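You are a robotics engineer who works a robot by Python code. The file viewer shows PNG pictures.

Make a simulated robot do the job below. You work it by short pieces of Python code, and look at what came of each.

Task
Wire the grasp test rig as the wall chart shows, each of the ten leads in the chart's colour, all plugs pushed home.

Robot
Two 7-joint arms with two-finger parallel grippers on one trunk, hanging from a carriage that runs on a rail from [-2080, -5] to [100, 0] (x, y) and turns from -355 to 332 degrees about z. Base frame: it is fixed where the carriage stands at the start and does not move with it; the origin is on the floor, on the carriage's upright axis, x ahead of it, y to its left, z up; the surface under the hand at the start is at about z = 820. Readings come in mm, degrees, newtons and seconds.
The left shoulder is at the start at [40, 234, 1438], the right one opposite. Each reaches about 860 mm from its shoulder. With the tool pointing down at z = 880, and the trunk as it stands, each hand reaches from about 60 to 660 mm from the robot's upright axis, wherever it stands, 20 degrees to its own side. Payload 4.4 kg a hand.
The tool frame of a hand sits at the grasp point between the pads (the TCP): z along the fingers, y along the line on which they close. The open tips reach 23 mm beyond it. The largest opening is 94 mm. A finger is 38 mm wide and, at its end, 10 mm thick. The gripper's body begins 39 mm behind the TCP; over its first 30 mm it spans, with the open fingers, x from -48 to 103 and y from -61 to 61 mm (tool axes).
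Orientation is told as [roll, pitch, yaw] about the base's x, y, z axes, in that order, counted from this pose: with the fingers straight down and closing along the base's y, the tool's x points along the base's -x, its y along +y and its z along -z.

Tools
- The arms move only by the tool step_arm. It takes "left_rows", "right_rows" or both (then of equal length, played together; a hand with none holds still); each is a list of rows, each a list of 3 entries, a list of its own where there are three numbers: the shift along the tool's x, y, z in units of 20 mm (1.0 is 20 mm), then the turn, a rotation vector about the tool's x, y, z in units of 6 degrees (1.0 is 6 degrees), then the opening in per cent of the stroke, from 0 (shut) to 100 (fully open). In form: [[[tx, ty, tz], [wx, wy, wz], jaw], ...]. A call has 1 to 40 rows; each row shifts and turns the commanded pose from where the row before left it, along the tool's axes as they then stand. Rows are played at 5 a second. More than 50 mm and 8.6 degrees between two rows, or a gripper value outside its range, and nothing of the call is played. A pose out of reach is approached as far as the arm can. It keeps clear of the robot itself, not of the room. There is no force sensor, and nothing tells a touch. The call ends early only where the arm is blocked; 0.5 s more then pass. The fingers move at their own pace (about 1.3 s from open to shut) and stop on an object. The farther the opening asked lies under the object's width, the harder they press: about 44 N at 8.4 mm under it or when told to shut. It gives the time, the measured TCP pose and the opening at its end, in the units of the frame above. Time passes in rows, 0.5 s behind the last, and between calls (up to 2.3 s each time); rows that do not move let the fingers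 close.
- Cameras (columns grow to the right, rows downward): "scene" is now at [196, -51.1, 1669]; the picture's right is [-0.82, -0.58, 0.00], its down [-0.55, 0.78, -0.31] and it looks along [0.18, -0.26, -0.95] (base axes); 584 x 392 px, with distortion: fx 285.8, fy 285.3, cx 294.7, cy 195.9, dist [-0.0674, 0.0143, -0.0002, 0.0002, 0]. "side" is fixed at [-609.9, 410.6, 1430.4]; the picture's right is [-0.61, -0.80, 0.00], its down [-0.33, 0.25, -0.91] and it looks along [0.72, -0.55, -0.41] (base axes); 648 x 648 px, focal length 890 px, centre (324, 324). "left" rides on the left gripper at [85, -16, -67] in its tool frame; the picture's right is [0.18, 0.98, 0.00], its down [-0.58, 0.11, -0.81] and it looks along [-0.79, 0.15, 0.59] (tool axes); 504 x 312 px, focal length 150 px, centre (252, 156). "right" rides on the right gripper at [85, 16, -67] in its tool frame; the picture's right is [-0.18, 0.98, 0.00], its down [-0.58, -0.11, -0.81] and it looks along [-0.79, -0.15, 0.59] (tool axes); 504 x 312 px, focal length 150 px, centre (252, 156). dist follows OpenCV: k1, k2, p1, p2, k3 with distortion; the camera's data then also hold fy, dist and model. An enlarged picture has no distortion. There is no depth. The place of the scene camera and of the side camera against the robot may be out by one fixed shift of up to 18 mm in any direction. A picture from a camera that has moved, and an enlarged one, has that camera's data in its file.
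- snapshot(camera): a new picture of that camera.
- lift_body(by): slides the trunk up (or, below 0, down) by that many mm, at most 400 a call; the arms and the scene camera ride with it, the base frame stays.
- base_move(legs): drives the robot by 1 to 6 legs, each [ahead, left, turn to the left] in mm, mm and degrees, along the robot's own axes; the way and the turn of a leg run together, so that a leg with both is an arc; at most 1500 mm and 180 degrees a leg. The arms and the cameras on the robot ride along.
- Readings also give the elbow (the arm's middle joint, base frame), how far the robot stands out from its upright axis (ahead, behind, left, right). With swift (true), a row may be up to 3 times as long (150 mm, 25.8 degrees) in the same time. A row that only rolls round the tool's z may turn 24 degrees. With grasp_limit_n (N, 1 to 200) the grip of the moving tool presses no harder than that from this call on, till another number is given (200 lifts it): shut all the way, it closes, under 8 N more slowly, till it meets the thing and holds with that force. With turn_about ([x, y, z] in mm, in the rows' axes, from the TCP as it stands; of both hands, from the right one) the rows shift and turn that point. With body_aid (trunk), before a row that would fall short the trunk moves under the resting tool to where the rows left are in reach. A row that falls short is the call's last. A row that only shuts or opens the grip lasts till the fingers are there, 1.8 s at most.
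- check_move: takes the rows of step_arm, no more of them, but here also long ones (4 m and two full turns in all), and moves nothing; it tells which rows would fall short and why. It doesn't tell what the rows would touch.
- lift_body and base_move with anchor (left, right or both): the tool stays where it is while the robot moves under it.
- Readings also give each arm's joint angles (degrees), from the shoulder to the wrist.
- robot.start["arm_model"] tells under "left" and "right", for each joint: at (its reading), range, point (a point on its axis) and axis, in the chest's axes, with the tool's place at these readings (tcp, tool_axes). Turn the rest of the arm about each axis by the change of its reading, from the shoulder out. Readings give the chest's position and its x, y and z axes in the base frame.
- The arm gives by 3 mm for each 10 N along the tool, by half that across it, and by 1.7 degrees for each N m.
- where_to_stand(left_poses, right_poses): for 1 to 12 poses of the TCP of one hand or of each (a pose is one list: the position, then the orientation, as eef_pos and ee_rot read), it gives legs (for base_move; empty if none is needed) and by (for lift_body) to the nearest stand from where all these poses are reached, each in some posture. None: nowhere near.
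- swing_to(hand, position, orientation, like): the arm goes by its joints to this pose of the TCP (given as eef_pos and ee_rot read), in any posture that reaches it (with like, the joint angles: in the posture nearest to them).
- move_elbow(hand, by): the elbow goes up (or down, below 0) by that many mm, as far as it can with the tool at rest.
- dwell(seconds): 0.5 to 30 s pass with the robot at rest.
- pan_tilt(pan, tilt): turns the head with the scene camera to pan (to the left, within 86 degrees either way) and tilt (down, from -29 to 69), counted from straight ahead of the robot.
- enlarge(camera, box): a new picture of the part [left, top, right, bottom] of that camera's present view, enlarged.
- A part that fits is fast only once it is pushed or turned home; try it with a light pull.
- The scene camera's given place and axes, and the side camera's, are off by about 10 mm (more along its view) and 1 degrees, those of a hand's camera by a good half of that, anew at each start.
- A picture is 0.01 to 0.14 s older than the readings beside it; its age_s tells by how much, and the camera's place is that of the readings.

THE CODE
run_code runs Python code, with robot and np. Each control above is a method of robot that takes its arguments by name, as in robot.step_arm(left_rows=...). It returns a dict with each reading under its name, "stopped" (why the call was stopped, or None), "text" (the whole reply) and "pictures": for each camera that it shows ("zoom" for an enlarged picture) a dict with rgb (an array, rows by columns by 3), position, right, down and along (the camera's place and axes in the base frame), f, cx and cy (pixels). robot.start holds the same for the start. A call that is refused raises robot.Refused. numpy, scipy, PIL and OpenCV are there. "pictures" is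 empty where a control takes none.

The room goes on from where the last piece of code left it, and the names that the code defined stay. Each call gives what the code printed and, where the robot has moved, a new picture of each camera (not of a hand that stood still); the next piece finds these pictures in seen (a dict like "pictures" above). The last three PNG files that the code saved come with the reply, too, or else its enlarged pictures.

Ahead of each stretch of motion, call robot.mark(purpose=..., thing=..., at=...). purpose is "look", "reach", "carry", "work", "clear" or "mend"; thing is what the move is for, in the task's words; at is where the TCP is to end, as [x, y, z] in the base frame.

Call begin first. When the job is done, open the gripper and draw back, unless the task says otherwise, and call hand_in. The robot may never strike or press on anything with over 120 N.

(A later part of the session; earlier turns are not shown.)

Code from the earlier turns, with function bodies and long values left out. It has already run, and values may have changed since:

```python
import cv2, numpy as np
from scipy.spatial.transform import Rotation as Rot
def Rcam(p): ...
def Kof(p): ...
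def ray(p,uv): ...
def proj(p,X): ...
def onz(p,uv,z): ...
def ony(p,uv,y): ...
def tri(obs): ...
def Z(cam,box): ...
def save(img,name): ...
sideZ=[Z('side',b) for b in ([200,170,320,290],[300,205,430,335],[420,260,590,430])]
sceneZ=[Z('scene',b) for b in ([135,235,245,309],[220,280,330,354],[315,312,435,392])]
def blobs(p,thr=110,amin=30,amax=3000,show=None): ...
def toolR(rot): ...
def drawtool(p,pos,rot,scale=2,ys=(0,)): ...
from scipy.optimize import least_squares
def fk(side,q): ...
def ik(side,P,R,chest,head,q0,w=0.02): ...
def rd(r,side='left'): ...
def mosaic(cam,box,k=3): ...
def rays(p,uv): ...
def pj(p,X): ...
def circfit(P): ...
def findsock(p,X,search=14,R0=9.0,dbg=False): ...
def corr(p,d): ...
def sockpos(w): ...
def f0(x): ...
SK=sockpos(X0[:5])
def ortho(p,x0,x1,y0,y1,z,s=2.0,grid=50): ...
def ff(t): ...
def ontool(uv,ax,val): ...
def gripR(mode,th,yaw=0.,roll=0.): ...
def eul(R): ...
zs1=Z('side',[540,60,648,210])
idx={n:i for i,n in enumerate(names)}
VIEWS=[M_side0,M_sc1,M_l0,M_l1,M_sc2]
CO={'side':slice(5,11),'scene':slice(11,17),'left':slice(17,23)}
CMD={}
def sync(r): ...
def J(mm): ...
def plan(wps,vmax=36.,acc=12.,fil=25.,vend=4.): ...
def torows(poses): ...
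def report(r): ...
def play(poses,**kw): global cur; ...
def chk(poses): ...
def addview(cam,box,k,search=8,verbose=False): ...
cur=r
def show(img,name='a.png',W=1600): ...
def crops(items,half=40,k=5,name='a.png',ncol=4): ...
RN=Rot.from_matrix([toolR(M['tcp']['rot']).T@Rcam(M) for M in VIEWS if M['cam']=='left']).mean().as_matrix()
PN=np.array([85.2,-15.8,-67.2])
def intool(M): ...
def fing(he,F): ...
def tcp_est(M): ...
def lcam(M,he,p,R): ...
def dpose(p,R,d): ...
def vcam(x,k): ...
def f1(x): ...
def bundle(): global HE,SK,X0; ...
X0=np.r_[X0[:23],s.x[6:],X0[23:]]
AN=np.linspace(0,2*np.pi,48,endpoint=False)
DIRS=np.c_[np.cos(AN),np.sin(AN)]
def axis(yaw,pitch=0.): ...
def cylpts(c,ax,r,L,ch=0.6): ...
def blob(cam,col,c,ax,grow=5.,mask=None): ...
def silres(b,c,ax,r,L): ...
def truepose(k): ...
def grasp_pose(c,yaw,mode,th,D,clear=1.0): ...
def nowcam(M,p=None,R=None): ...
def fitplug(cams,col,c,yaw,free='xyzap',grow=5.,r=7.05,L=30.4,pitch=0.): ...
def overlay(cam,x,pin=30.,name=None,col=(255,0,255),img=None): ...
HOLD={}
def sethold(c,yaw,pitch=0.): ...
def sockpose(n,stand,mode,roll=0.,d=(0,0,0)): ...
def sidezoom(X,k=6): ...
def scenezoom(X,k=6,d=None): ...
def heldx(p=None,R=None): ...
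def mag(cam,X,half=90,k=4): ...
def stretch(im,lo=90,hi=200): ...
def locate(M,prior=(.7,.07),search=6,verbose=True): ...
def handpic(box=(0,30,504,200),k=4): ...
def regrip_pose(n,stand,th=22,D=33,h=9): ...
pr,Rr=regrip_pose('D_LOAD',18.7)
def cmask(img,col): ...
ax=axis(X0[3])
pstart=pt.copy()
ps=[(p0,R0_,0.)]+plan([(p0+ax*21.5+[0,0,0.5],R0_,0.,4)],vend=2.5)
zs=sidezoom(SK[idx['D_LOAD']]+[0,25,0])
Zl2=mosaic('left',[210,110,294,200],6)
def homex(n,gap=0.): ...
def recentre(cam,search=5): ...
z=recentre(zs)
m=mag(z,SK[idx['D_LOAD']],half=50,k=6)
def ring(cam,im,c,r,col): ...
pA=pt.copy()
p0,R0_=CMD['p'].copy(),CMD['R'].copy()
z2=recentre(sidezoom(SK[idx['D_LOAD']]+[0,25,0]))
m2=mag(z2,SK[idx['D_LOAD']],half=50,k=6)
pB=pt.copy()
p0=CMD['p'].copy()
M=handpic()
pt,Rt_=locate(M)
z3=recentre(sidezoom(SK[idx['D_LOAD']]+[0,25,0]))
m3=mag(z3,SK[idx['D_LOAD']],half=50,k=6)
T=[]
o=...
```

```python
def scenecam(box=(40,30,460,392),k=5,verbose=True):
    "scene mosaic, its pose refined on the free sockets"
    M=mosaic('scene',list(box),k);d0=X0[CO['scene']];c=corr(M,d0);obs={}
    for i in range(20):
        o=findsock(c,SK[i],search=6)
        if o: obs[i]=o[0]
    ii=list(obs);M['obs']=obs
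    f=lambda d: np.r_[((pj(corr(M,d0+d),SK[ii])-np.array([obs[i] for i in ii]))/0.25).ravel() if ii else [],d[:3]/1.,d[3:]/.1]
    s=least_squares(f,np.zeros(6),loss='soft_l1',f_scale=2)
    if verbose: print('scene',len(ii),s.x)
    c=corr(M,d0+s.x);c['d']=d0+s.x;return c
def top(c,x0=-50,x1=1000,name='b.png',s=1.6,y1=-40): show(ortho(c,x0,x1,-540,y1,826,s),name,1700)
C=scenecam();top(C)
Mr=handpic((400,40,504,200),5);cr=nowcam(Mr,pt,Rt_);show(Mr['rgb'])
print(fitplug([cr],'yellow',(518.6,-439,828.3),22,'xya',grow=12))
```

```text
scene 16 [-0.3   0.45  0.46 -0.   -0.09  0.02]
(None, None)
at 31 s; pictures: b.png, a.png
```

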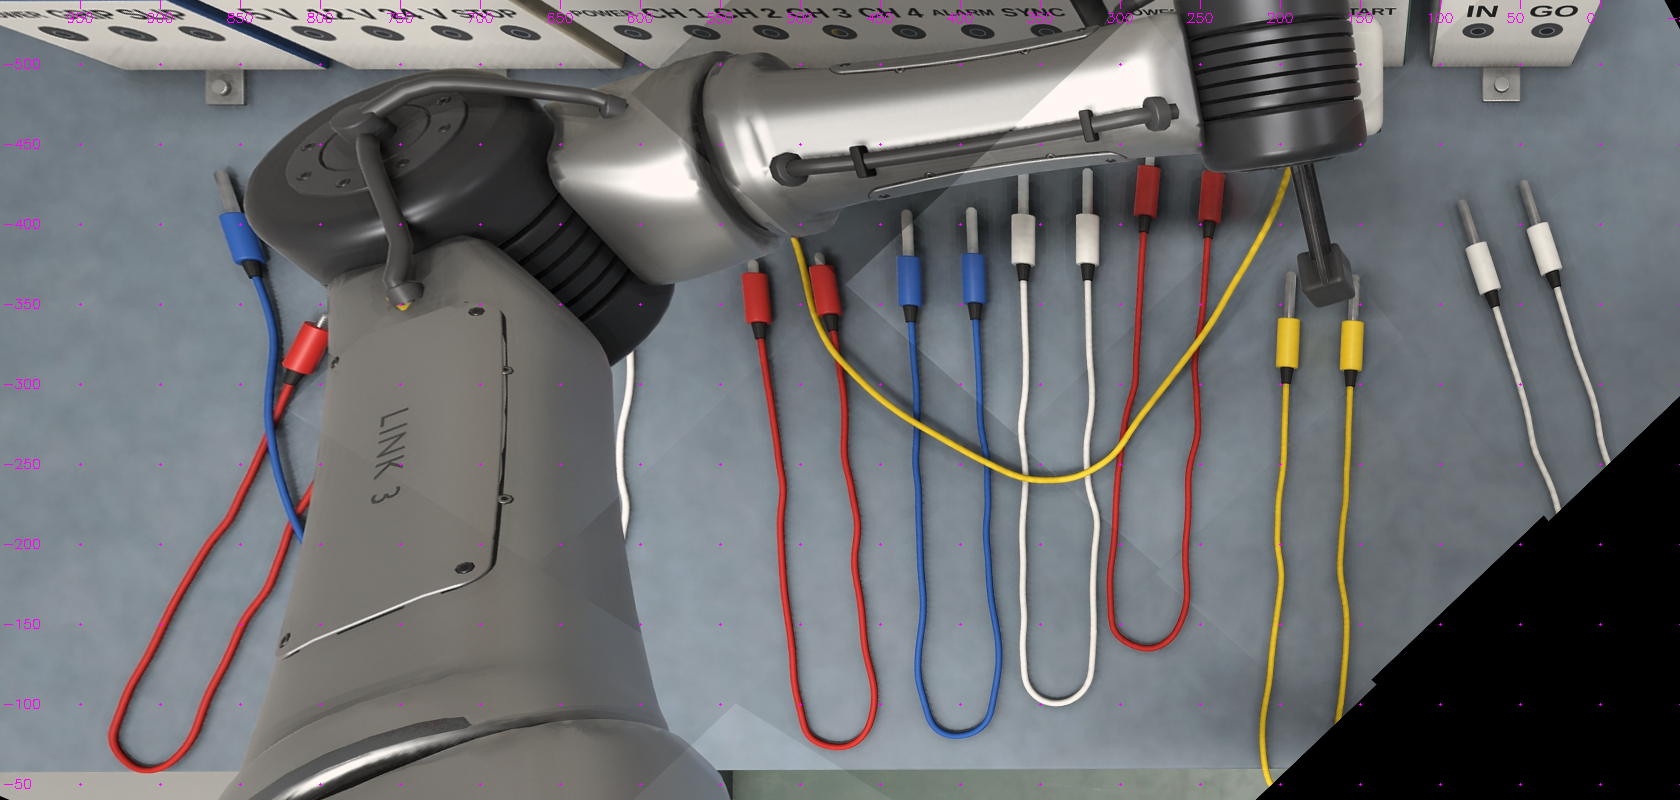

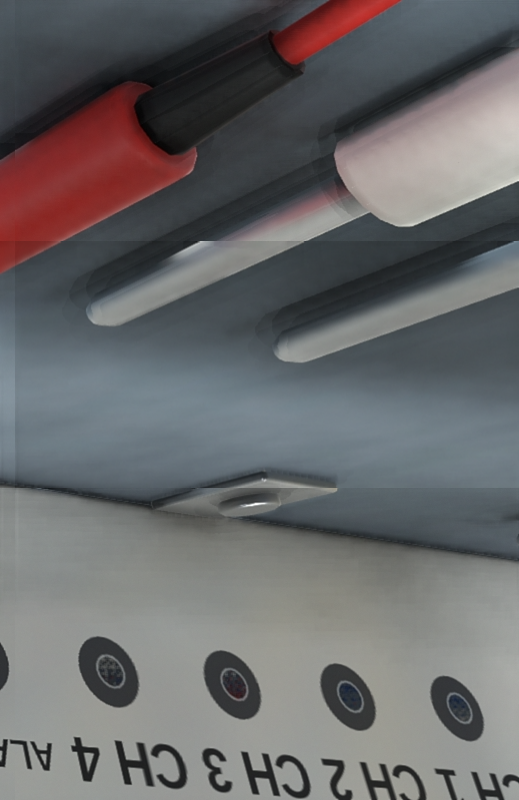

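```python
CMD['p']=CMD['p']+[-0.28,0.5,-0.74]   # free-air offset seen before
p0,R0_=CMD['p'].copy(),CMD['R'].copy()
g,Rg=grasp_pose((518.6,-439,828.3),22,'A',5,30);h=g+[0,0,50]-axis(22)*10
robot.mark(purpose='clear',thing='yellow plug in DRIVER LOAD',at=(p0+[0,10,50]).round().tolist())
CMD['jaw']=J(23)
ps=[(p0,R0_,J(23))]+plan([(p0+[0,10,52],R0_,J(23),16),(h+[-60,0,35],Rg,J(26)),(h,Rg,J(26),20)],fil=25)
robot.mark(purpose='reach',thing='yellow lead, second plug',at=h.round().tolist())
print(len(ps));play(ps)
M=addview('left',[0,0,504,200],4);pt,Rt_=locate(M)
Zl2=mosaic('left',[200,60,300,170],6);c1=nowcam(Zl2,pt,Rt_)
x,e=fitplug([c1],'yellow',(518.6,-439,828.3),22,'xya',grow=12);print(x,e,fitplug([c1],'yellow',x[:3],x[3]));overlay(c1,x,name='a.png')
```

```text
17
t 35.1 stop None cmd [ 509.23 -415.82  896.87] meas-cmd [-1.83 -0.78  1.73] fk-cmd [-1.02  0.17  0.74] dR [ 0.04 -0.09 -0.19] gap 25.5 
   q [ 43.2  81.2 -70.  116.5  66.6 -67.7  66.1] elbow [ 685.4 -158.6 1181.6] chest z 1236.7
["left joints allow a turn about the tool's z of: [240.0, -100.0]"]
left ['R_PWR', 'R_2', 'R_3', 'R_4', 'R_ALARM'] [-0.43 -0.61  9.02]
locate 5 sockets; true-cmd [-0.26 -0.02  1.54] [ 0.04 -0.09 -0.18] true-read [ 0.99  0.03 -0.01] +- [0.11 0.12 0.12] rms 0.47
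[ 519.24 -437.97  828.3    19.47    0.  ] [0.14] (array([ 518.41, -436.57,  830.04,   19.73,   -1.32]), [0.09])
at 35 s; pictures: scene, left, side, a.png
```

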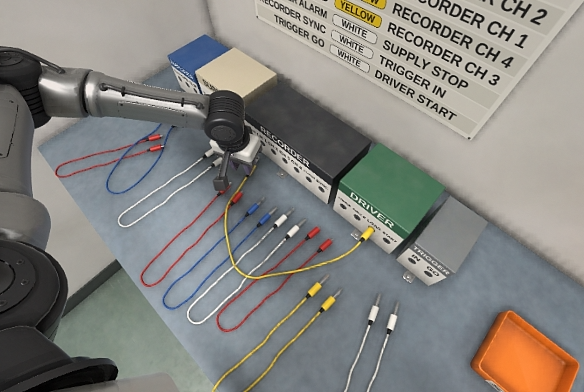

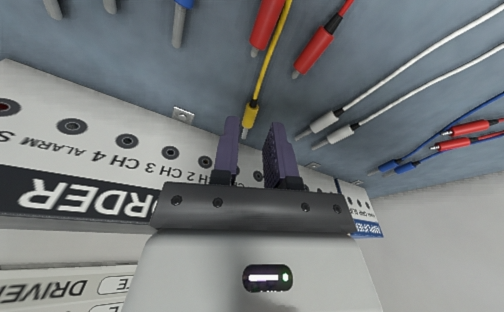

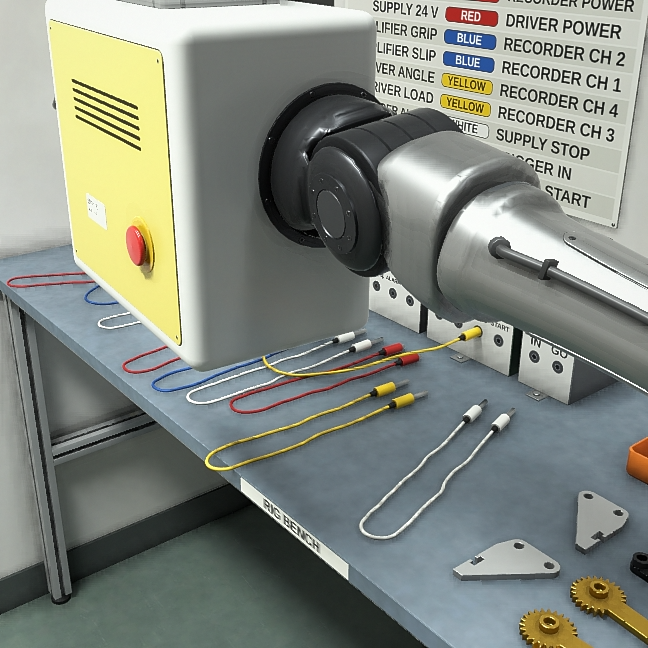

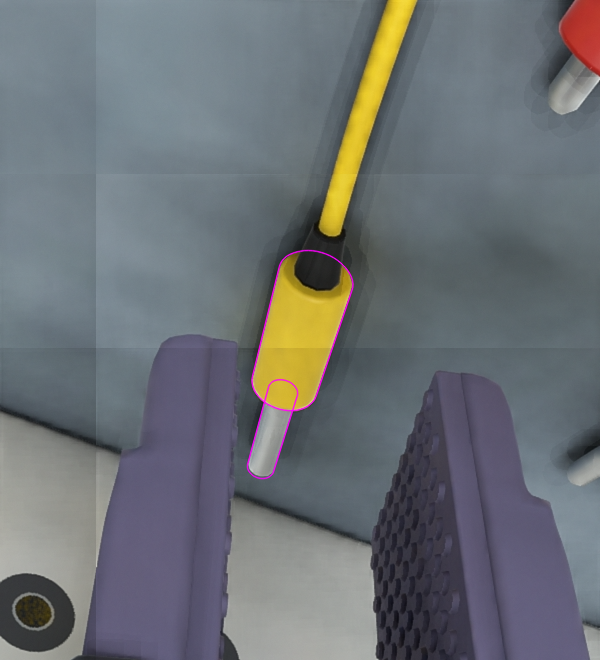

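```python
CMD['p'],CMD['R']=pt.copy(),Rt_.copy()
g,Rg=grasp_pose(x[:3],x[3],'A',5,30)
robot.mark(purpose='reach',thing='yellow lead, second plug',at=g.round().tolist())
play(plan([(g+[0,0,22],Rg,J(26),16),(g,Rg,J(26),10)],vend=3))
Zl2=mosaic('left',[210,110,294,200],6);c1=nowcam(Zl2);x2,e=fitplug([c1],'yellow',x[:3],x[3]);print(x2,e,fitplug([c1],'yellow',x[:3],x[3],'xyza'))
assert np.linalg.norm(x2[:3]-x[:3])<3
sethold(x2[:3],x2[3]);print(HOLD)
p1,R1=sockpose('R_3',38,'A');CMD['jaw']=0.
ps=[(g,Rg,0.)]+plan([(g+[-2,5,30],Rg,0,14),(g+[-12,8,80],gripR('A',5,14),0),(p1+[12,6,35],gripR('A',5,3),0,20),(p1,R1,0,10)],fil=25,vend=3)
robot.mark(purpose='carry',thing='yellow lead, second plug, to RECORDER CH 3',at=p1.round().tolist())
play(ps)
M=addview('left',[0,30,504,200],4);pt,Rt_=locate(M)
zz=recentre(scenezoom(SK[idx['R_3']]+[0,25,0],d=C['d']));show(np.hstack([zz['rgb'],overlay(zz,heldx(pt,Rt_))]))
```

```text
t 36.7 stop None cmd [ 514.24 -423.83  846.87] meas-cmd [-2.44  0.93 -0.37] fk-cmd [-1.24  0.83 -0.83] dR [ 0.03 -0.09  0.34] gap 25.5 
   q [ 39.7  77.  -71.8 109.8  63.3 -62.7  63. ] elbow [ 675.4 -171.8 1153.4] chest z 1236.7
["left joints allow a turn about the tool's z of: [230.0, -110.0]"]
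[ 519.08 -437.4   829.18   19.3    -1.59] [0.08] (array([ 519.85, -438.75,  828.02,   18.9 ,    0.  ]), [0.1])
{'c': array([-12.81,   0.  ,  18.88]), 'a': array([-1.  ,  0.  ,  0.09])}
t 40.1 stop None cmd [ 451.88 -431.67  888.63] meas-cmd [ 0.32 -1.93 -1.33] fk-cmd [ 0.36 -0.44 -0.79] dR [0.2  0.   0.17] gap 12.3 
   q [ 45.   73.4 -71.1 116.2  64.  -70.6  50.5] elbow [ 667.2 -198.  1154.4] chest z 1240.5
["left joints allow a turn about the tool's z of: [220.0, -120.0]"]
left ['A_GRIP', 'A_SLIP', 'S_5', 'S_12', 'S_24', 'S_STOP', 'R_PWR', 'R_1', 'R_4', 'R_ALARM', 'R_SYNC', 'D_PWR', 'D_ANGLE'] [0.62 0.06 9.  ]
locate 13 sockets; true-cmd [ 0.82 -1.09 -0.59] [0.18 0.04 0.19] true-read [-0.02  0.56  0.49] +- [0.05 0.04 0.09] rms 0.4
recentre 3 [-0.11 -0.07]
at 40 s; pictures: scene, left, side, a.png
```

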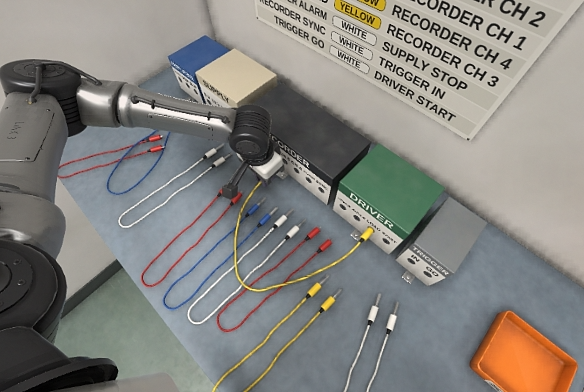

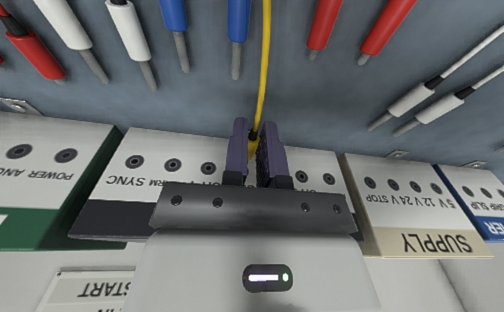

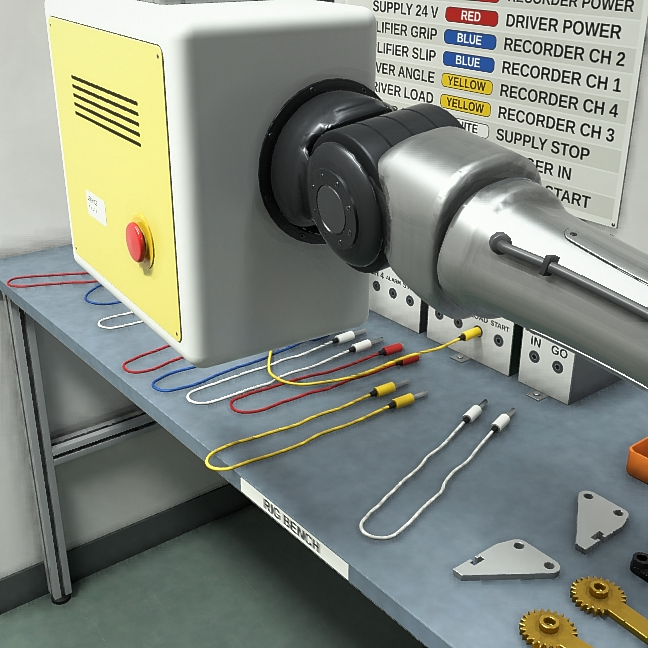

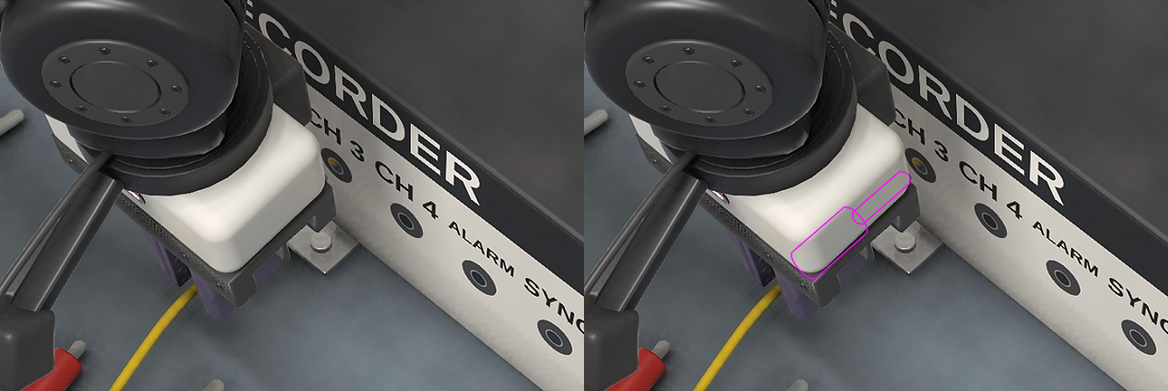

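```python
CMD['p'],CMD['R']=pt.copy(),Rt_.copy()
pa,R1=sockpose('R_3',34,'A');pb,_=sockpose('R_3',16,'A')
robot.mark(purpose='work',thing='yellow plug into RECORDER CH 3',at=regrip_pose('R_3',0)[0].round().tolist())
play(plan([(pa,R1,0,3),(pb,R1,0,4)],fil=1,vend=2.5))
M=handpic();pt,Rt_=locate(M)
dev=pt-CMD['p'];Zl2=mosaic('left',[210,110,294,200],6);show(Zl2['rgb'])
assert dev[1]<3.2 and abs(dev[0])<1 and abs(dev[2])<1
st=16+dev[1];pr,Rr=regrip_pose('R_3',st)
p0,R0_=CMD['p'].copy(),CMD['R'].copy();CMD['jaw']=J(21)
play([(p0,R0_,J(21))]+plan([(pr,Rr,J(21),30)],vend=8))
M=handpic();pt,Rt_=locate(M)
Zl2=mosaic('left',[210,110,294,200],6);c1=nowcam(Zl2,pt,Rt_)
x,e=fitplug([c1],'yellow',SK[idx['R_3']]+[0,15+st,0],0);print(st,x-np.r_[SK[idx['R_3']],0,0],e);overlay(c1,x,name='b.png')
```

```text
t 41.8 stop None cmd [ 451.93 -453.67  888.63] meas-cmd [-0.83  2.97  0.27] fk-cmd [-0.54  2.4   1.07] dR [ 0.1   0.1  -0.04] gap 12.3 
   q [ 46.2  71.4 -70.3 113.1  65.  -71.6  48.4] elbow [ 661.  -203.5 1145.5] chest z 1240.4
["left joints allow a turn about the tool's z of: [220.0, -120.0]"]
locate 11 sockets; true-cmd [0.   1.98 1.08] [ 0.06  0.15 -0.05] true-read [ 0.43 -0.16 -0.22] +- [0.05 0.04 0.07] rms 0.38
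Traceback (most recent call last):
  File "code41", line 7, in <module>
    assert dev[1]<3.2 and abs(dev[0])<1 and abs(dev[2])<1
           ^^^^^^^^^^^^^^^^^^^^^^^^^^^^^^^^^^^^^^^^^^^^^^
AssertionError
at 42 s; pictures: scene, left, side, a.png
```

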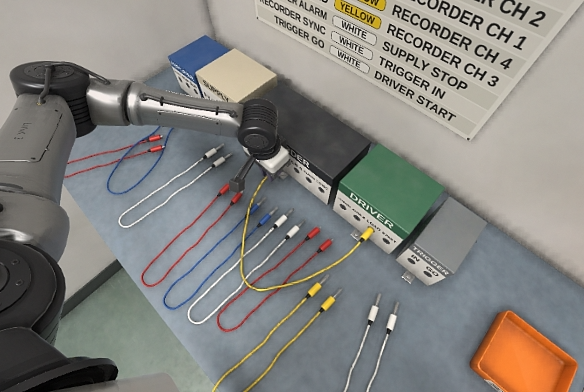

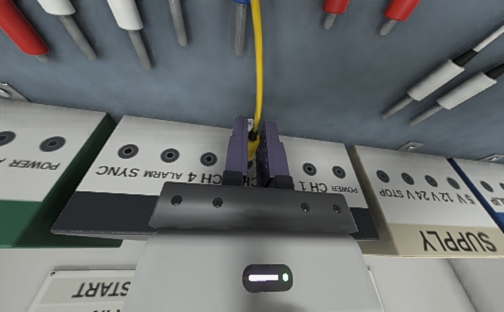

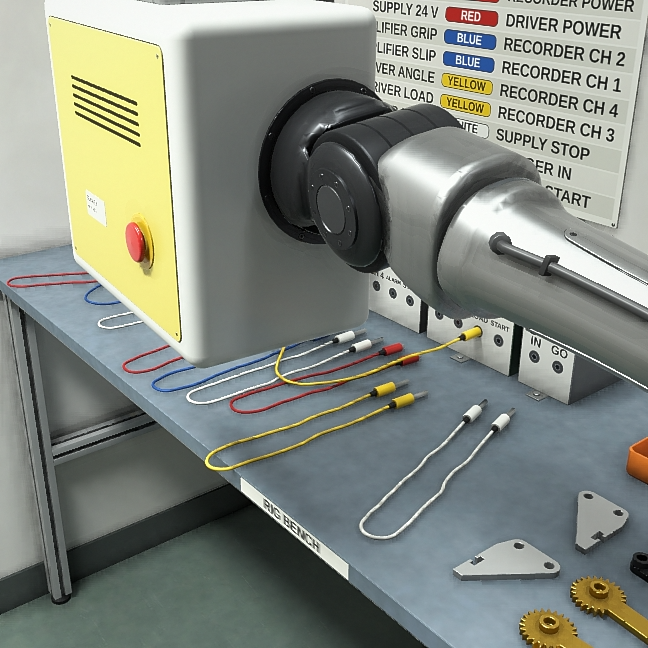

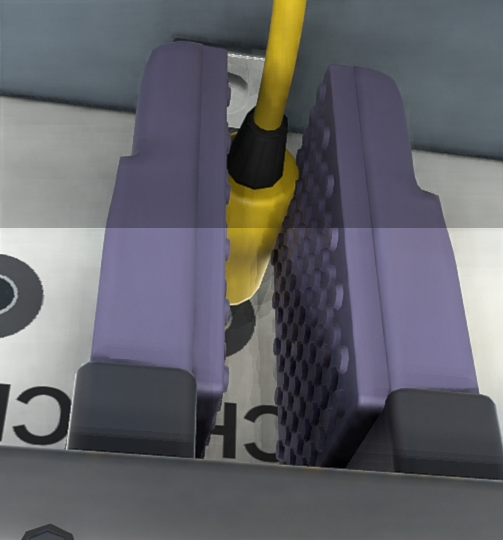

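```python
st=16+dev[1];pr,Rr=regrip_pose('R_3',st)
p0,R0_=CMD['p'].copy(),CMD['R'].copy();CMD['jaw']=J(21)
play([(p0,R0_,J(21))]+plan([(pr,Rr,J(21),30)],vend=8))
M=handpic();pt,Rt_=locate(M)
Zl2=mosaic('left',[210,110,294,200],6);c1=nowcam(Zl2,pt,Rt_)
x,e=fitplug([c1],'yellow',SK[idx['R_3']]+[0,15+st,0],0);print(st,x-np.r_[SK[idx['R_3']],0,0],e);overlay(c1,x,name='b.png')
```

```text
t 43.8 stop None cmd [ 451.91 -448.3   879.94] meas-cmd [-1.51 -0.    1.06] fk-cmd [-0.37  1.57  1.75] dR [ 0.   -0.    0.07] gap 21.4 
   q [ 39.5  75.4 -70.6 120.   43.6 -58.5  61.1] elbow [ 673.7 -178.9 1150. ] chest z 1240.5
["left joints allow a turn about the tool's z of: [240.0, -210.0]"]
locate 11 sockets; true-cmd [-0.5   1.1   1.32] [-0.03  0.03  0.  ] true-read [ 0.63  0.82 -0.28] +- [0.05 0.04 0.07] rms 0.49
17.98343964801535 [ 0.12 28.91 -1.2   0.58  1.78] [0.13]
at 44 s; pictures: scene, left, side, b.png
```

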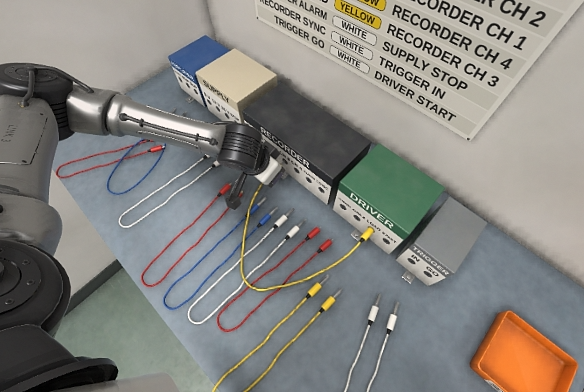

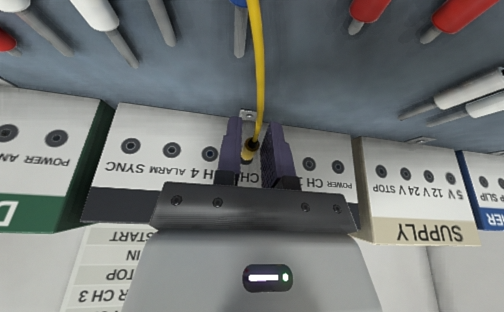

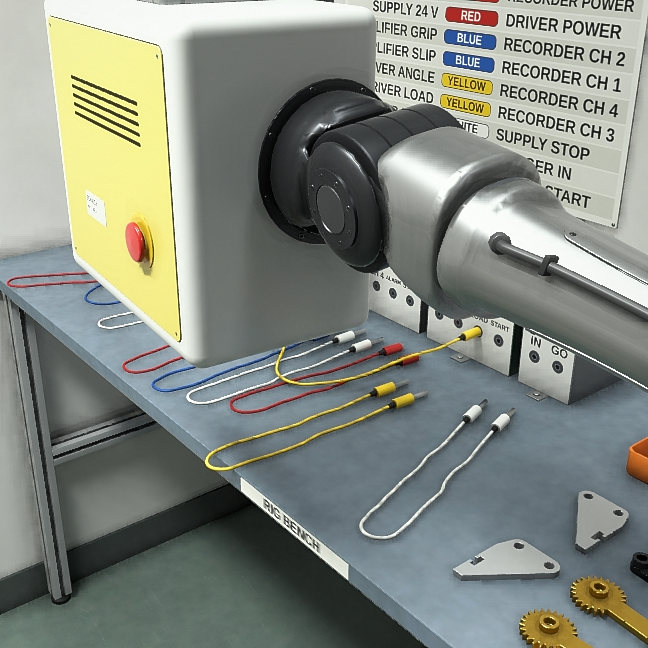

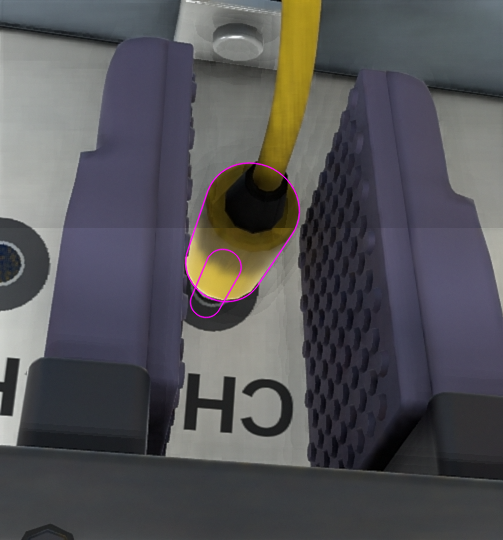

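```python
p0,R0_=CMD['p'].copy(),CMD['R'].copy();pstart=pt.copy();CMD['jaw']=0.
play([(p0,R0_,0.)]+plan([(p0+ax*23.5,R0_,0.,4)],vend=2.5))
M=handpic();pt,Rt_=locate(M);print('advanced',pt-pstart);pA=pt.copy();Za=mosaic('left',[210,110,294,200],6)
p0=CMD['p'].copy();play([(p0+ax*1,R0_,0.),(p0+ax*2,R0_,0.)])
M=handpic();pt,Rt_=locate(M);print('advanced',pt-pA);pB=pt.copy();Zb=mosaic('left',[210,110,294,200],6)
show(np.hstack([Za['rgb'],Zb['rgb']]))
```

```text
t 46.1 stop None cmd [ 451.97 -471.8   879.94] meas-cmd [-0.77  8.6   1.56] fk-cmd [-0.84  8.79  1.54] dR [0.4  0.   0.07] gap 12.3 
   q [ 40.8  73.4 -69.8 117.   45.7 -59.3  58.6] elbow [ 668.8 -187.9 1147.8] chest z 1240.4
["left joints allow a turn about the tool's z of: [240.0, -120.0]"]
locate 10 sockets; true-cmd [-0.23  8.42  1.75] [ 0.3  -0.04  0.06] true-read [ 0.54 -0.5   0.45] +- [0.05 0.04 0.05] rms 0.47
advanced [  0.32 -16.18   0.43]
t 46.8 stop None cmd [ 451.97 -473.8   879.94] meas-cmd [-0.77 10.6   1.66] fk-cmd [ 0.18 11.02  1.74] dR [ 0.5  -0.09  0.1 ] gap 12.3 
   q [ 41.   73.3 -69.8 116.8  46.  -59.5  58.4] elbow [ 666.3 -190.3 1145.3] chest z 1240.6
["left joints allow a turn about the tool's z of: [240.0, -120.0]"]
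locate 10 sockets; true-cmd [-0.23 10.36  1.81] [ 0.44 -0.03  0.09] true-read [1.07 0.35 0.33] +- [0.05 0.04 0.05] rms 0.52
advanced [ 0.01 -0.06  0.06]
at 47 s; pictures: scene, right, left, side, a.png
```

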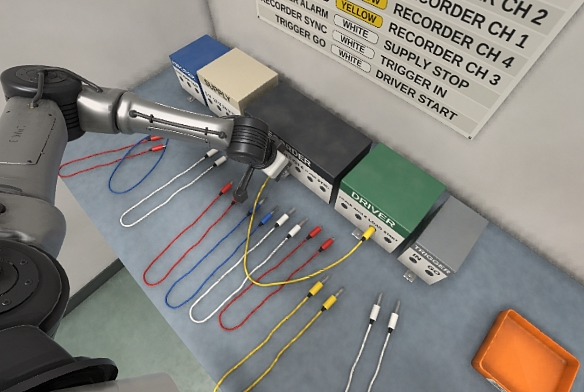

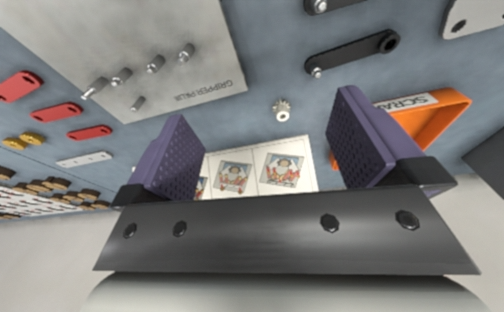

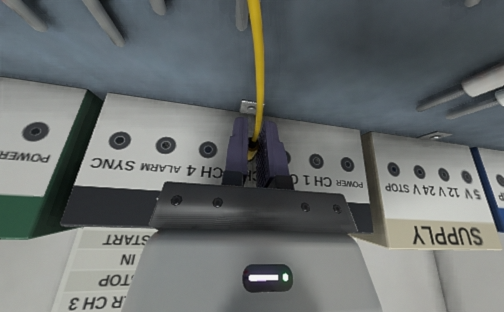

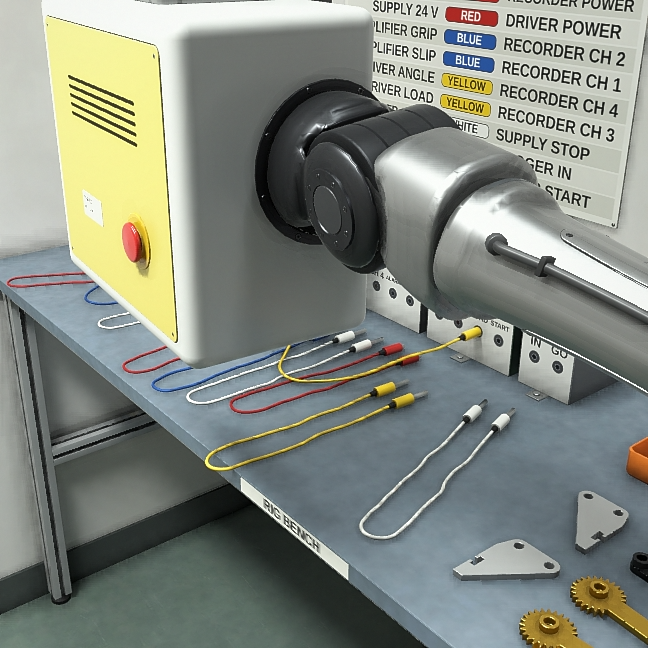

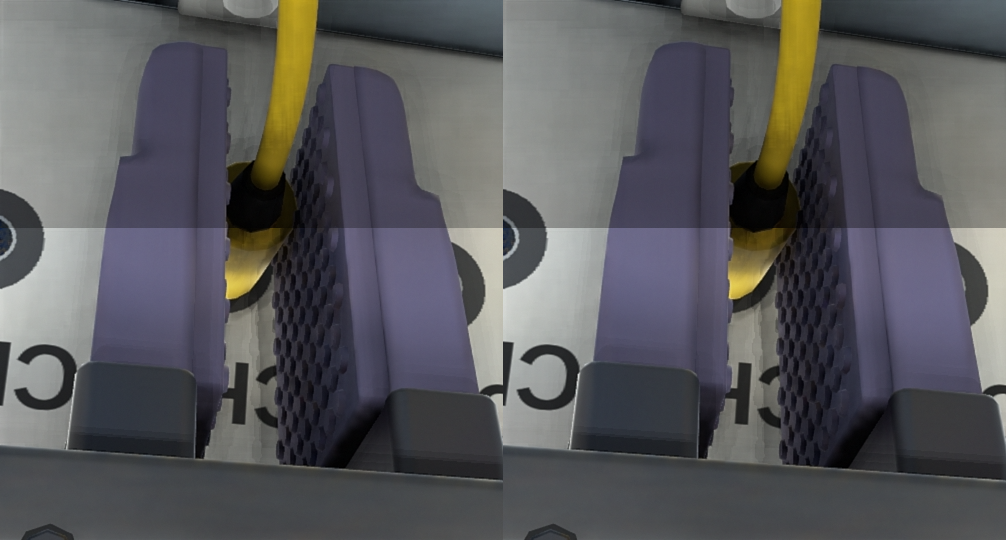

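```python
p0=CMD['p'].copy()
play(plan([(p0-ax*11,R0_,0.,4)],vend=3))
M=handpic();pt,Rt_=locate(M);print('pulled',pt-pB)
assert np.linalg.norm(pt-pB)<0.5
CMD['p']=CMD['p']+[-0.4,0.3,1.0]
p0=CMD['p'].copy();CMD['jaw']=J(23);up=np.array([490,-380,985.])
robot.mark(purpose='clear',thing='yellow plug in RECORDER CH 3',at=up.tolist())
play([(p0,R0_,J(23))]+plan([(p0+[0,10,55],R0_,J(23),16),(up,gripR('A',15,0),J(24))],fil=25))
M=addview('left',[0,0,504,200],4);pt,Rt_=locate(M);Mup=M
C=scenecam();top(C)
```

```text
t 47.7 stop None cmd [ 451.95 -462.8   879.94] meas-cmd [-0.65 -0.3   1.36] fk-cmd [-1.34  0.55  0.94] dR [ 0.2   0.   -0.03] gap 12.3 
   q [ 40.3  73.8 -69.8 117.5  45.3 -59.1  59. ] elbow [ 667.4 -185.  1143.6] chest z 1239.9
["left joints allow a turn about the tool's z of: [240.0, -120.0]"]
locate 10 sockets; true-cmd [-0.16 -0.54  1.59] [ 0.14 -0.02  0.06] true-read [-0.08 -0.42 -0.1 ] +- [0.05 0.04 0.05] rms 0.46
pulled [ 0.04  0.1  -0.22]
t 50.5 stop None cmd [ 490. -380.  985.] meas-cmd [ 1.1 -0.2  0.4] fk-cmd [-0.23  0.25 -0.31] dR [ 0.    0.1  -0.13] gap 23.1 
   q [ 43.2  93.3 -64.8 133.5  64.1 -63.2  52.5] elbow [ 701.4 -106.5 1243.4] chest z 1239.9
["left joints allow a turn about the tool's z of: [220.0, -120.0]"]
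left ['A_PWR', 'A_GRIP', 'A_SLIP', 'S_5', 'S_12', 'S_24', 'S_STOP', 'R_PWR', 'R_1', 'R_2', 'R_4', 'R_ALARM', 'R_SYNC', 'D_PWR', 'D_ANGLE', 'D_START'] [0.73 0.58 8.98]
locate 16 sockets; true-cmd [ 0.96 -0.09  0.2 ] [-0.05 -0.02 -0.19] true-read [-0.48 -0.1  -0.27] +- [0.08 0.14 0.15] rms 0.34
scene 12 [-0.41  0.39  0.32 -0.01 -0.09  0.02]
at 51 s; pictures: scene, right, left, side, b.png
```

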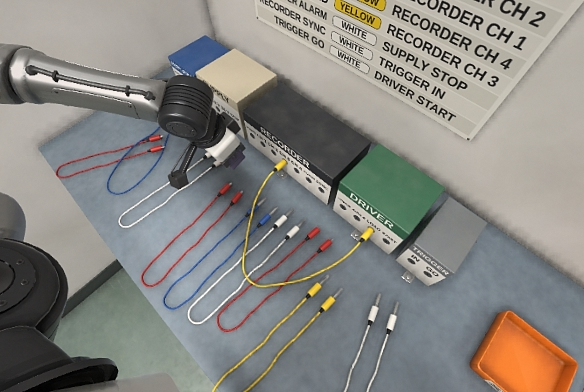

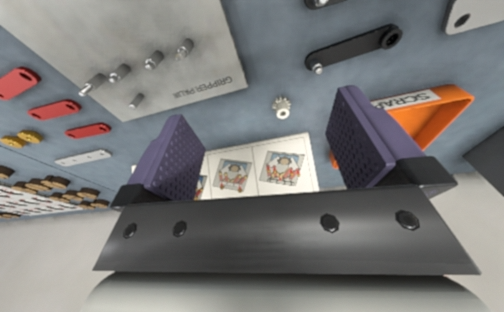

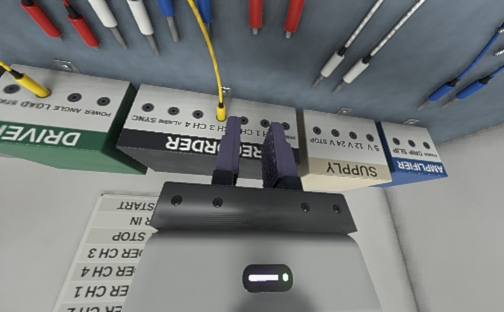

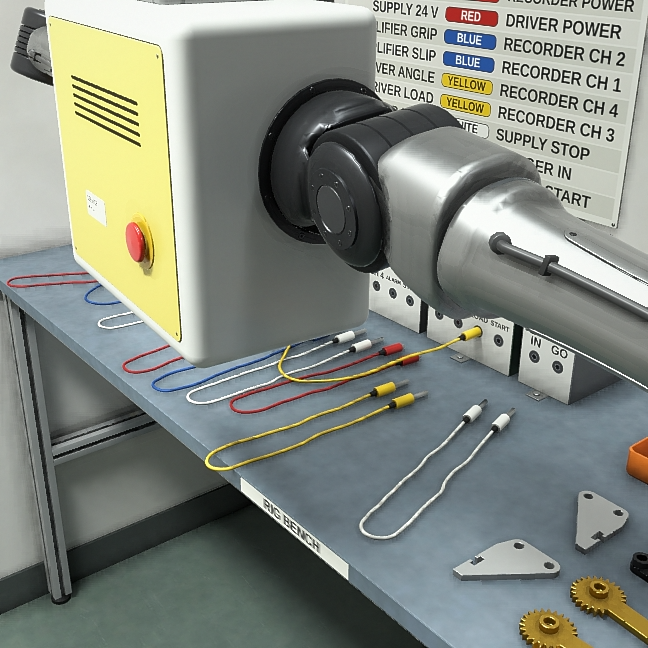

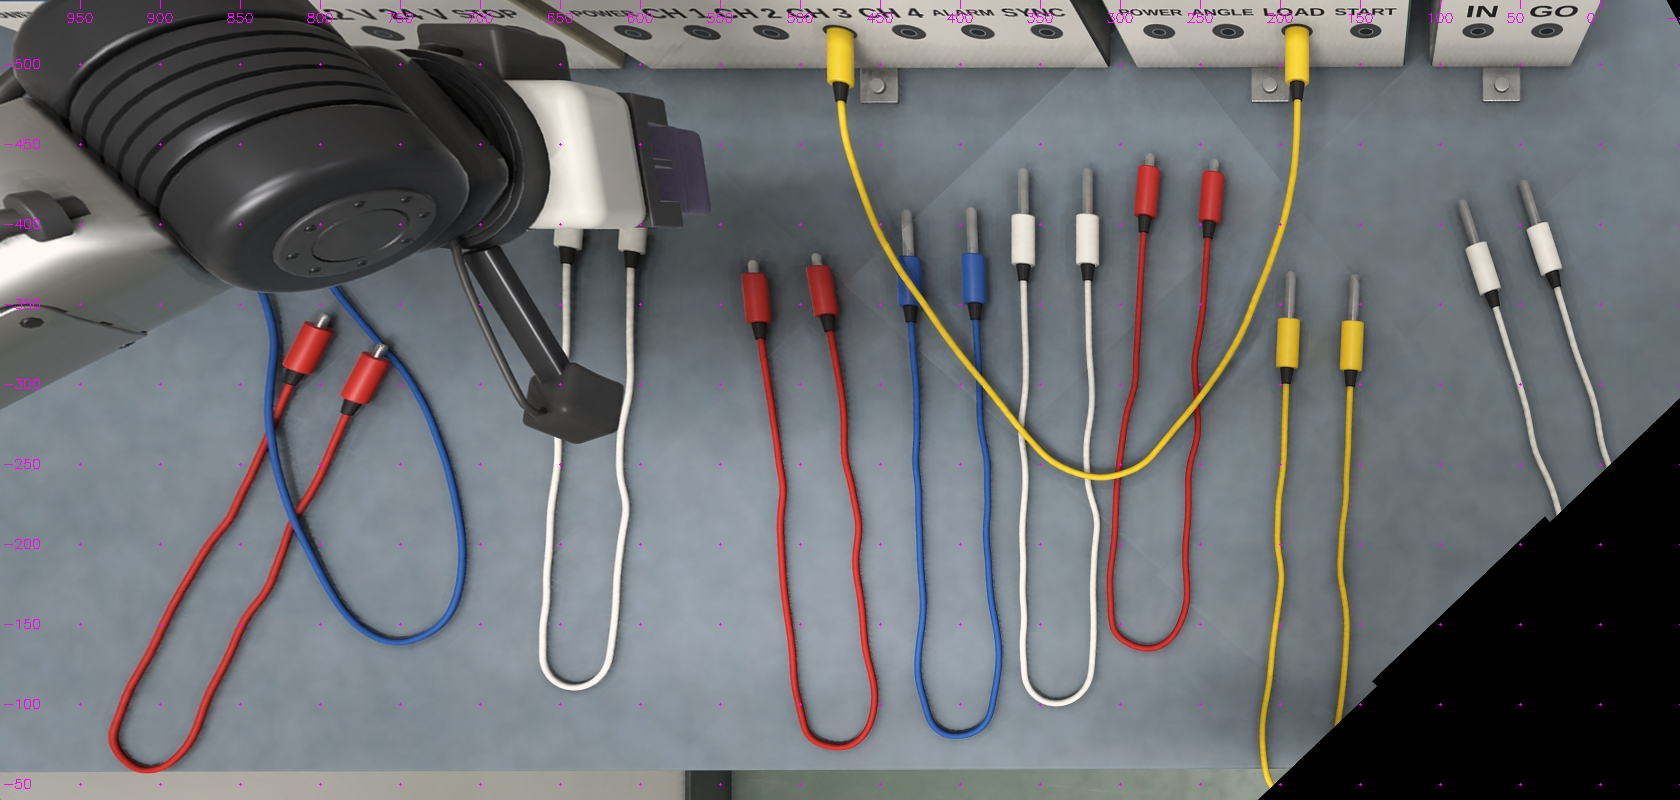

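```python
bundle()
def seat(n,col,cams):
    x=homex(n);B=[b for b in (blob(cm,col,x[:3],axis(x[3]),4) for cm in cams) if b];out=[]
    for b in B:
        s=least_squares(lambda g:silres(b,x[:3]+[g[1],g[0],g[2]],axis(x[3]),7.05,30.4).tolist()+[g[1]*3,g[2]*3],[0,0,0.],loss='cauchy',f_scale=.2);out.append((round(s.x[0],2),round(float(np.median(np.abs(s.fun))),2)))
    return out
cu=vcam(X0,len(VIEWS)-1);C=scenecam();zs=recentre(sidezoom(SK[idx['D_LOAD']]))
print(seat('R_3','yellow',[cu,C]),seat('D_LOAD','yellow',[C,zs]))
z1=recentre(scenezoom(SK[idx['R_3']],d=C['d']));z2=recentre(scenezoom(SK[idx['D_LOAD']],d=C['d']))
show(np.hstack([mag(z1,SK[idx['R_3']]+[0,10,0],60,4)['rgb'],mag(z2,SK[idx['D_LOAD']]+[0,10,0],60,4)['rgb'],mag(zs,SK[idx['D_LOAD']]+[0,10,0],120,2)['rgb']]))
PL_={}
for nm,col,c,yw in [('r2A','red',(528,-354),6),('r2B','red',(486,-358),10),('b2A','blue',(432,-364),2),('b2B','blue',(392,-366),2),('w2A','white',(361,-390),0),('w2B','white',(320,-390),0),('r3A','red',(283,-420),-3),('r3B','red',(243,-417),-5),('y2A','yellow',(195,-326),-2),('y2B','yellow',(156,-324),-2),('w3A','white',(74,-373),16),('w3B','white',(35,-385),17),('r1A','red',(807,-323),-28),('r1B','red',(772,-303),-28)]:
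    x,e=fitplug([C],col,np.r_[c,828.3],yw,'xya');PL_[nm]=x;print(nm,x,e)
chest=np.array(cur['chest position']);HEAD=-95.15
g,Rg=grasp_pose(PL_['r2A'][:3],PL_['r2A'][3],'B',12,26);hv=g+[0,0,95]
q0=rd(cur)['q'];qB,e,el=ik('left',hv,Rg,chest,HEAD,q0*[1,1,1,1,1,-1,1]-[0,0,0,0,180,0,0]);print(hv,eul(Rg),qB,e,el)
Rc=Rot.from_euler('z',HEAD,degrees=True).as_matrix()
for t in np.linspace(0,1,9):
    p,R,_=fk('left',q0+(qB-q0)*t);print(round(t,2),Rc@p+chest,Rc@(p+R@[105,-16,-68])+chest)
```

```text
row [ 902.62 -498.56  870.77    0.12] 1.0014 +- [0.68 0.74 0.88 0.06 0.  ]
side [ 0.29  2.01  7.   -0.12  0.64  0.39] +- [4.37 9.06 1.62 0.33 0.18 0.39]
scene [ 1.07 -1.08 25.76 -0.33  0.02  1.43] +- [1.39 1.79 1.15 0.13 0.11 0.09]
left [ -1.06  -2.15 -11.91   0.01   0.28   0.42] +- [0.14 0.66 0.63 0.07 0.06 0.04]
0 side 20 rms 0.09 [ 0.  0.  0. -0.  0.  0.]
1 scene 20 rms 0.13 [ 0.56 -0.14 -0.98 -0.04  0.13 -0.01]
2 left 9 rms 0.09 [-0.23  0.06  0.42 -0.04 -0.07 -0.01]
3 left 11 rms 0.12 [ 0.04  0.37 -0.08  0.03 -0.06 -0.01]
4 scene 13 rms 0.07 [-0.14 -0.19  0.61  0.04 -0.03  0.  ]
5 left 14 rms 0.06 [-0.28  0.39 -0.03  0.03  0.02 -0.02]
6 left 11 rms 0.06 [-0.13 -0.33  0.29 -0.01 -0.   -0.  ]
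7 scene 15 rms 0.11 [-0.4   0.33  0.36 -0.   -0.09  0.02]
8 left 11 rms 0.09 [ 0.43 -1.14 -0.64  0.01 -0.04  0.03]
9 left 5 rms 0.1 [ 0.93 -0.08 -0.05  0.    0.02  0.03]
10 left 13 rms 0.11 [-0.05  0.47  0.46 -0.01  0.04 -0.01]
11 left 16 rms 0.1 [-0.5  -0.18 -0.31  0.   -0.03 -0.01]
scene 12 [-0.4   0.38  0.33 -0.01 -0.09  0.02]
recentre 1 [-0.44 -0.3 ]
[(np.float64(-1.22), 0.41), (np.float64(-0.2), 0.52)] [(np.float64(-0.34), 0.4), (np.float64(-0.58), 0.13)]
recentre 5 [-0.09 -0.14]
recentre 3 [-0.14 -0.09]
r2A [ 525.93 -353.23  828.3     5.6     0.  ] [0.16]
r2B [ 484.74 -357.66  828.3    10.21    0.  ] [0.19]
b2A [ 430.17 -373.44  828.3    44.87    0.  ] [7.81]
b2B [ 390.6  -365.36  828.3     3.43    0.  ] [0.5]
w2A [ 360.14 -390.43  828.3     1.48    0.  ] [0.94]
w2B [ 320.31 -389.71  828.3     0.35    0.  ] [0.42]
r3A [ 282.74 -419.51  828.3    -5.12    0.  ] [0.14]
r3B [ 242.67 -416.17  828.3    -4.6     0.  ] [0.2]
y2A [ 195.11 -325.41  828.3    -2.43    0.  ] [0.22]
y2B [ 155.34 -323.76  828.3    -2.36    0.  ] [0.32]
w3A [  73.48 -372.92  828.3    15.51    0.  ] [1.06]
w3B [  35.32 -385.25  828.3    15.45    0.  ] [1.17]
r1A [ 805.23 -322.42  828.3   -28.35    0.  ] [0.3]
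r1B [ 769.85 -303.65  828.3   -28.34    0.  ] [0.45]
[ 524.86 -342.28  943.75] [ 0.  12.  95.6] [  38.81   98.01  -71.61  132.01 -119.6    54.8    56.44] 0.06283298144769217 [ 700.14  -87.58 1263.79]
0.0 [ 489.71 -379.77  984.65] [ 474.   -260.69 1023.11]
0.12 [ 488.39 -433.22 1007.32] [ 496.95 -307.85  996.64]
0.25 [ 468.04 -461.83 1039.03] [ 513.49 -354.18  991.61]
0.38 [ 435.35 -461.34 1061.26] [ 519.78 -390.73  999.69]
0.5 [ 404.76 -436.65 1060.96] [ 518.11 -413.38 1010.81]
0.62 [ 392.53 -399.75 1036.07] [ 515.09 -423.34 1017.94]
0.75 [ 409.76 -365.16  996.4 ] [ 517.83 -425.69 1020.12]
0.88 [ 457.32 -344.51  959.57] [ 529.98 -426.34 1022.25]
1.0 [ 524.88 -342.32  943.73] [ 549.45 -428.92 1032.06]
at 51 s; pictures: a.png
```

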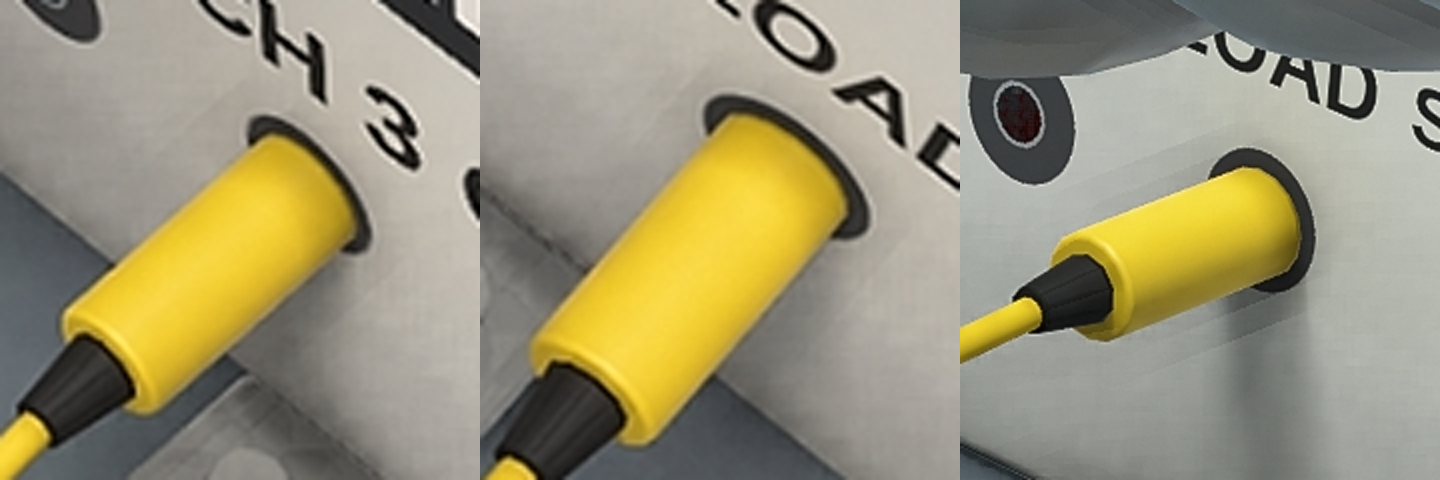

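```python
pu,Ru=truepose(len(VIEWS)-1)
zh=scenezoom(pu+Ru@PN,d=C['d']);zs1c=corr(zs1,X0[CO['side']]);p3,R3=truepose(3)
import itertools
CUBE=np.array(list(itertools.product([-1,1],repeat=3)),float)
def housing(v): return PN+(v[:3]+CUBE*v[3:6])@RN.T
def drawh(cam,p,R,v,k=2):
    m=mag(cam,p+R@(PN+RN@v[:3]),110,3);im=m['rgb'].astype(float);im=(255*(im/255)**0.7).astype(np.uint8);u=pj(m,p+housing(v)@R.T)
    for i in range(8):
        for j in range(i):
            if np.abs(CUBE[i]-CUBE[j]).sum()==2: cv2.line(im,tuple(u[i].astype(int)),tuple(u[j].astype(int)),(255,0,255),1)
    return im
v=np.array([0,0,-8,13,13,12.]);show(np.hstack([drawh(zh,pu,Ru,v),drawh(zs1c,p3,R3,v)]))
c0,c1_=vcam(X0,0),vcam(X0,1)
def recam(z,k): q=dict(z);q.update({a:vcam(X0,k)[a] for a in ('position','right','down','along')});return q
for n,u,w in [('amp',(sideZ[0],(57,48)),(sceneZ[0],(49,151))),('sup',(sideZ[0],(272,81)),(sceneZ[0],(218,195))),('sup2',(sideZ[0],(559,191)),(sceneZ[0],(447,278))),('rec',(sideZ[1],(46,55)),(sceneZ[1],(37,69))),('rec2',(sideZ[1],(620,276)),(sceneZ[1],(500,234))),('drv',(sideZ[2],(372,122)),(sceneZ[2],(323,159))),('trig',(sideZ[2],(603,253)),(sceneZ[2],(516,244))),('trig bottom',(sideZ[2],(566,551)),(sceneZ[2],(464,325))),('sup bottom',(sideZ[0],(281,449)),(sceneZ[0],(270,318)))]:
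    print(n,*tri([(recam(u[0],0),u[1]),(recam(w[0],1),w[1])]))
```

```text
amp [ 924.61 -499.47  940.9 ] [0.2, 0.2]
sup [ 779.91 -500.3   960.05] [0.1, 0.1]
sup2 [ 610.96 -499.43  960.6 ] [0.3, 0.3]
rec [ 595.78 -501.    944.53] [0.2, 0.2]
rec2 [ 305.81 -501.06  946.4 ] [0.4, 0.4]
drv [ 123.64 -503.85  953.05] [0.4, 0.4]
trig [  18.14 -501.74  939.66] [0.4, 0.4]
trig bottom [  17.47 -501.08  823.25] [0.0, 0.0]
sup bottom [ 783.51 -500.13  821.38] [0.3, 0.3]
at 51 s; pictures: a.png
```

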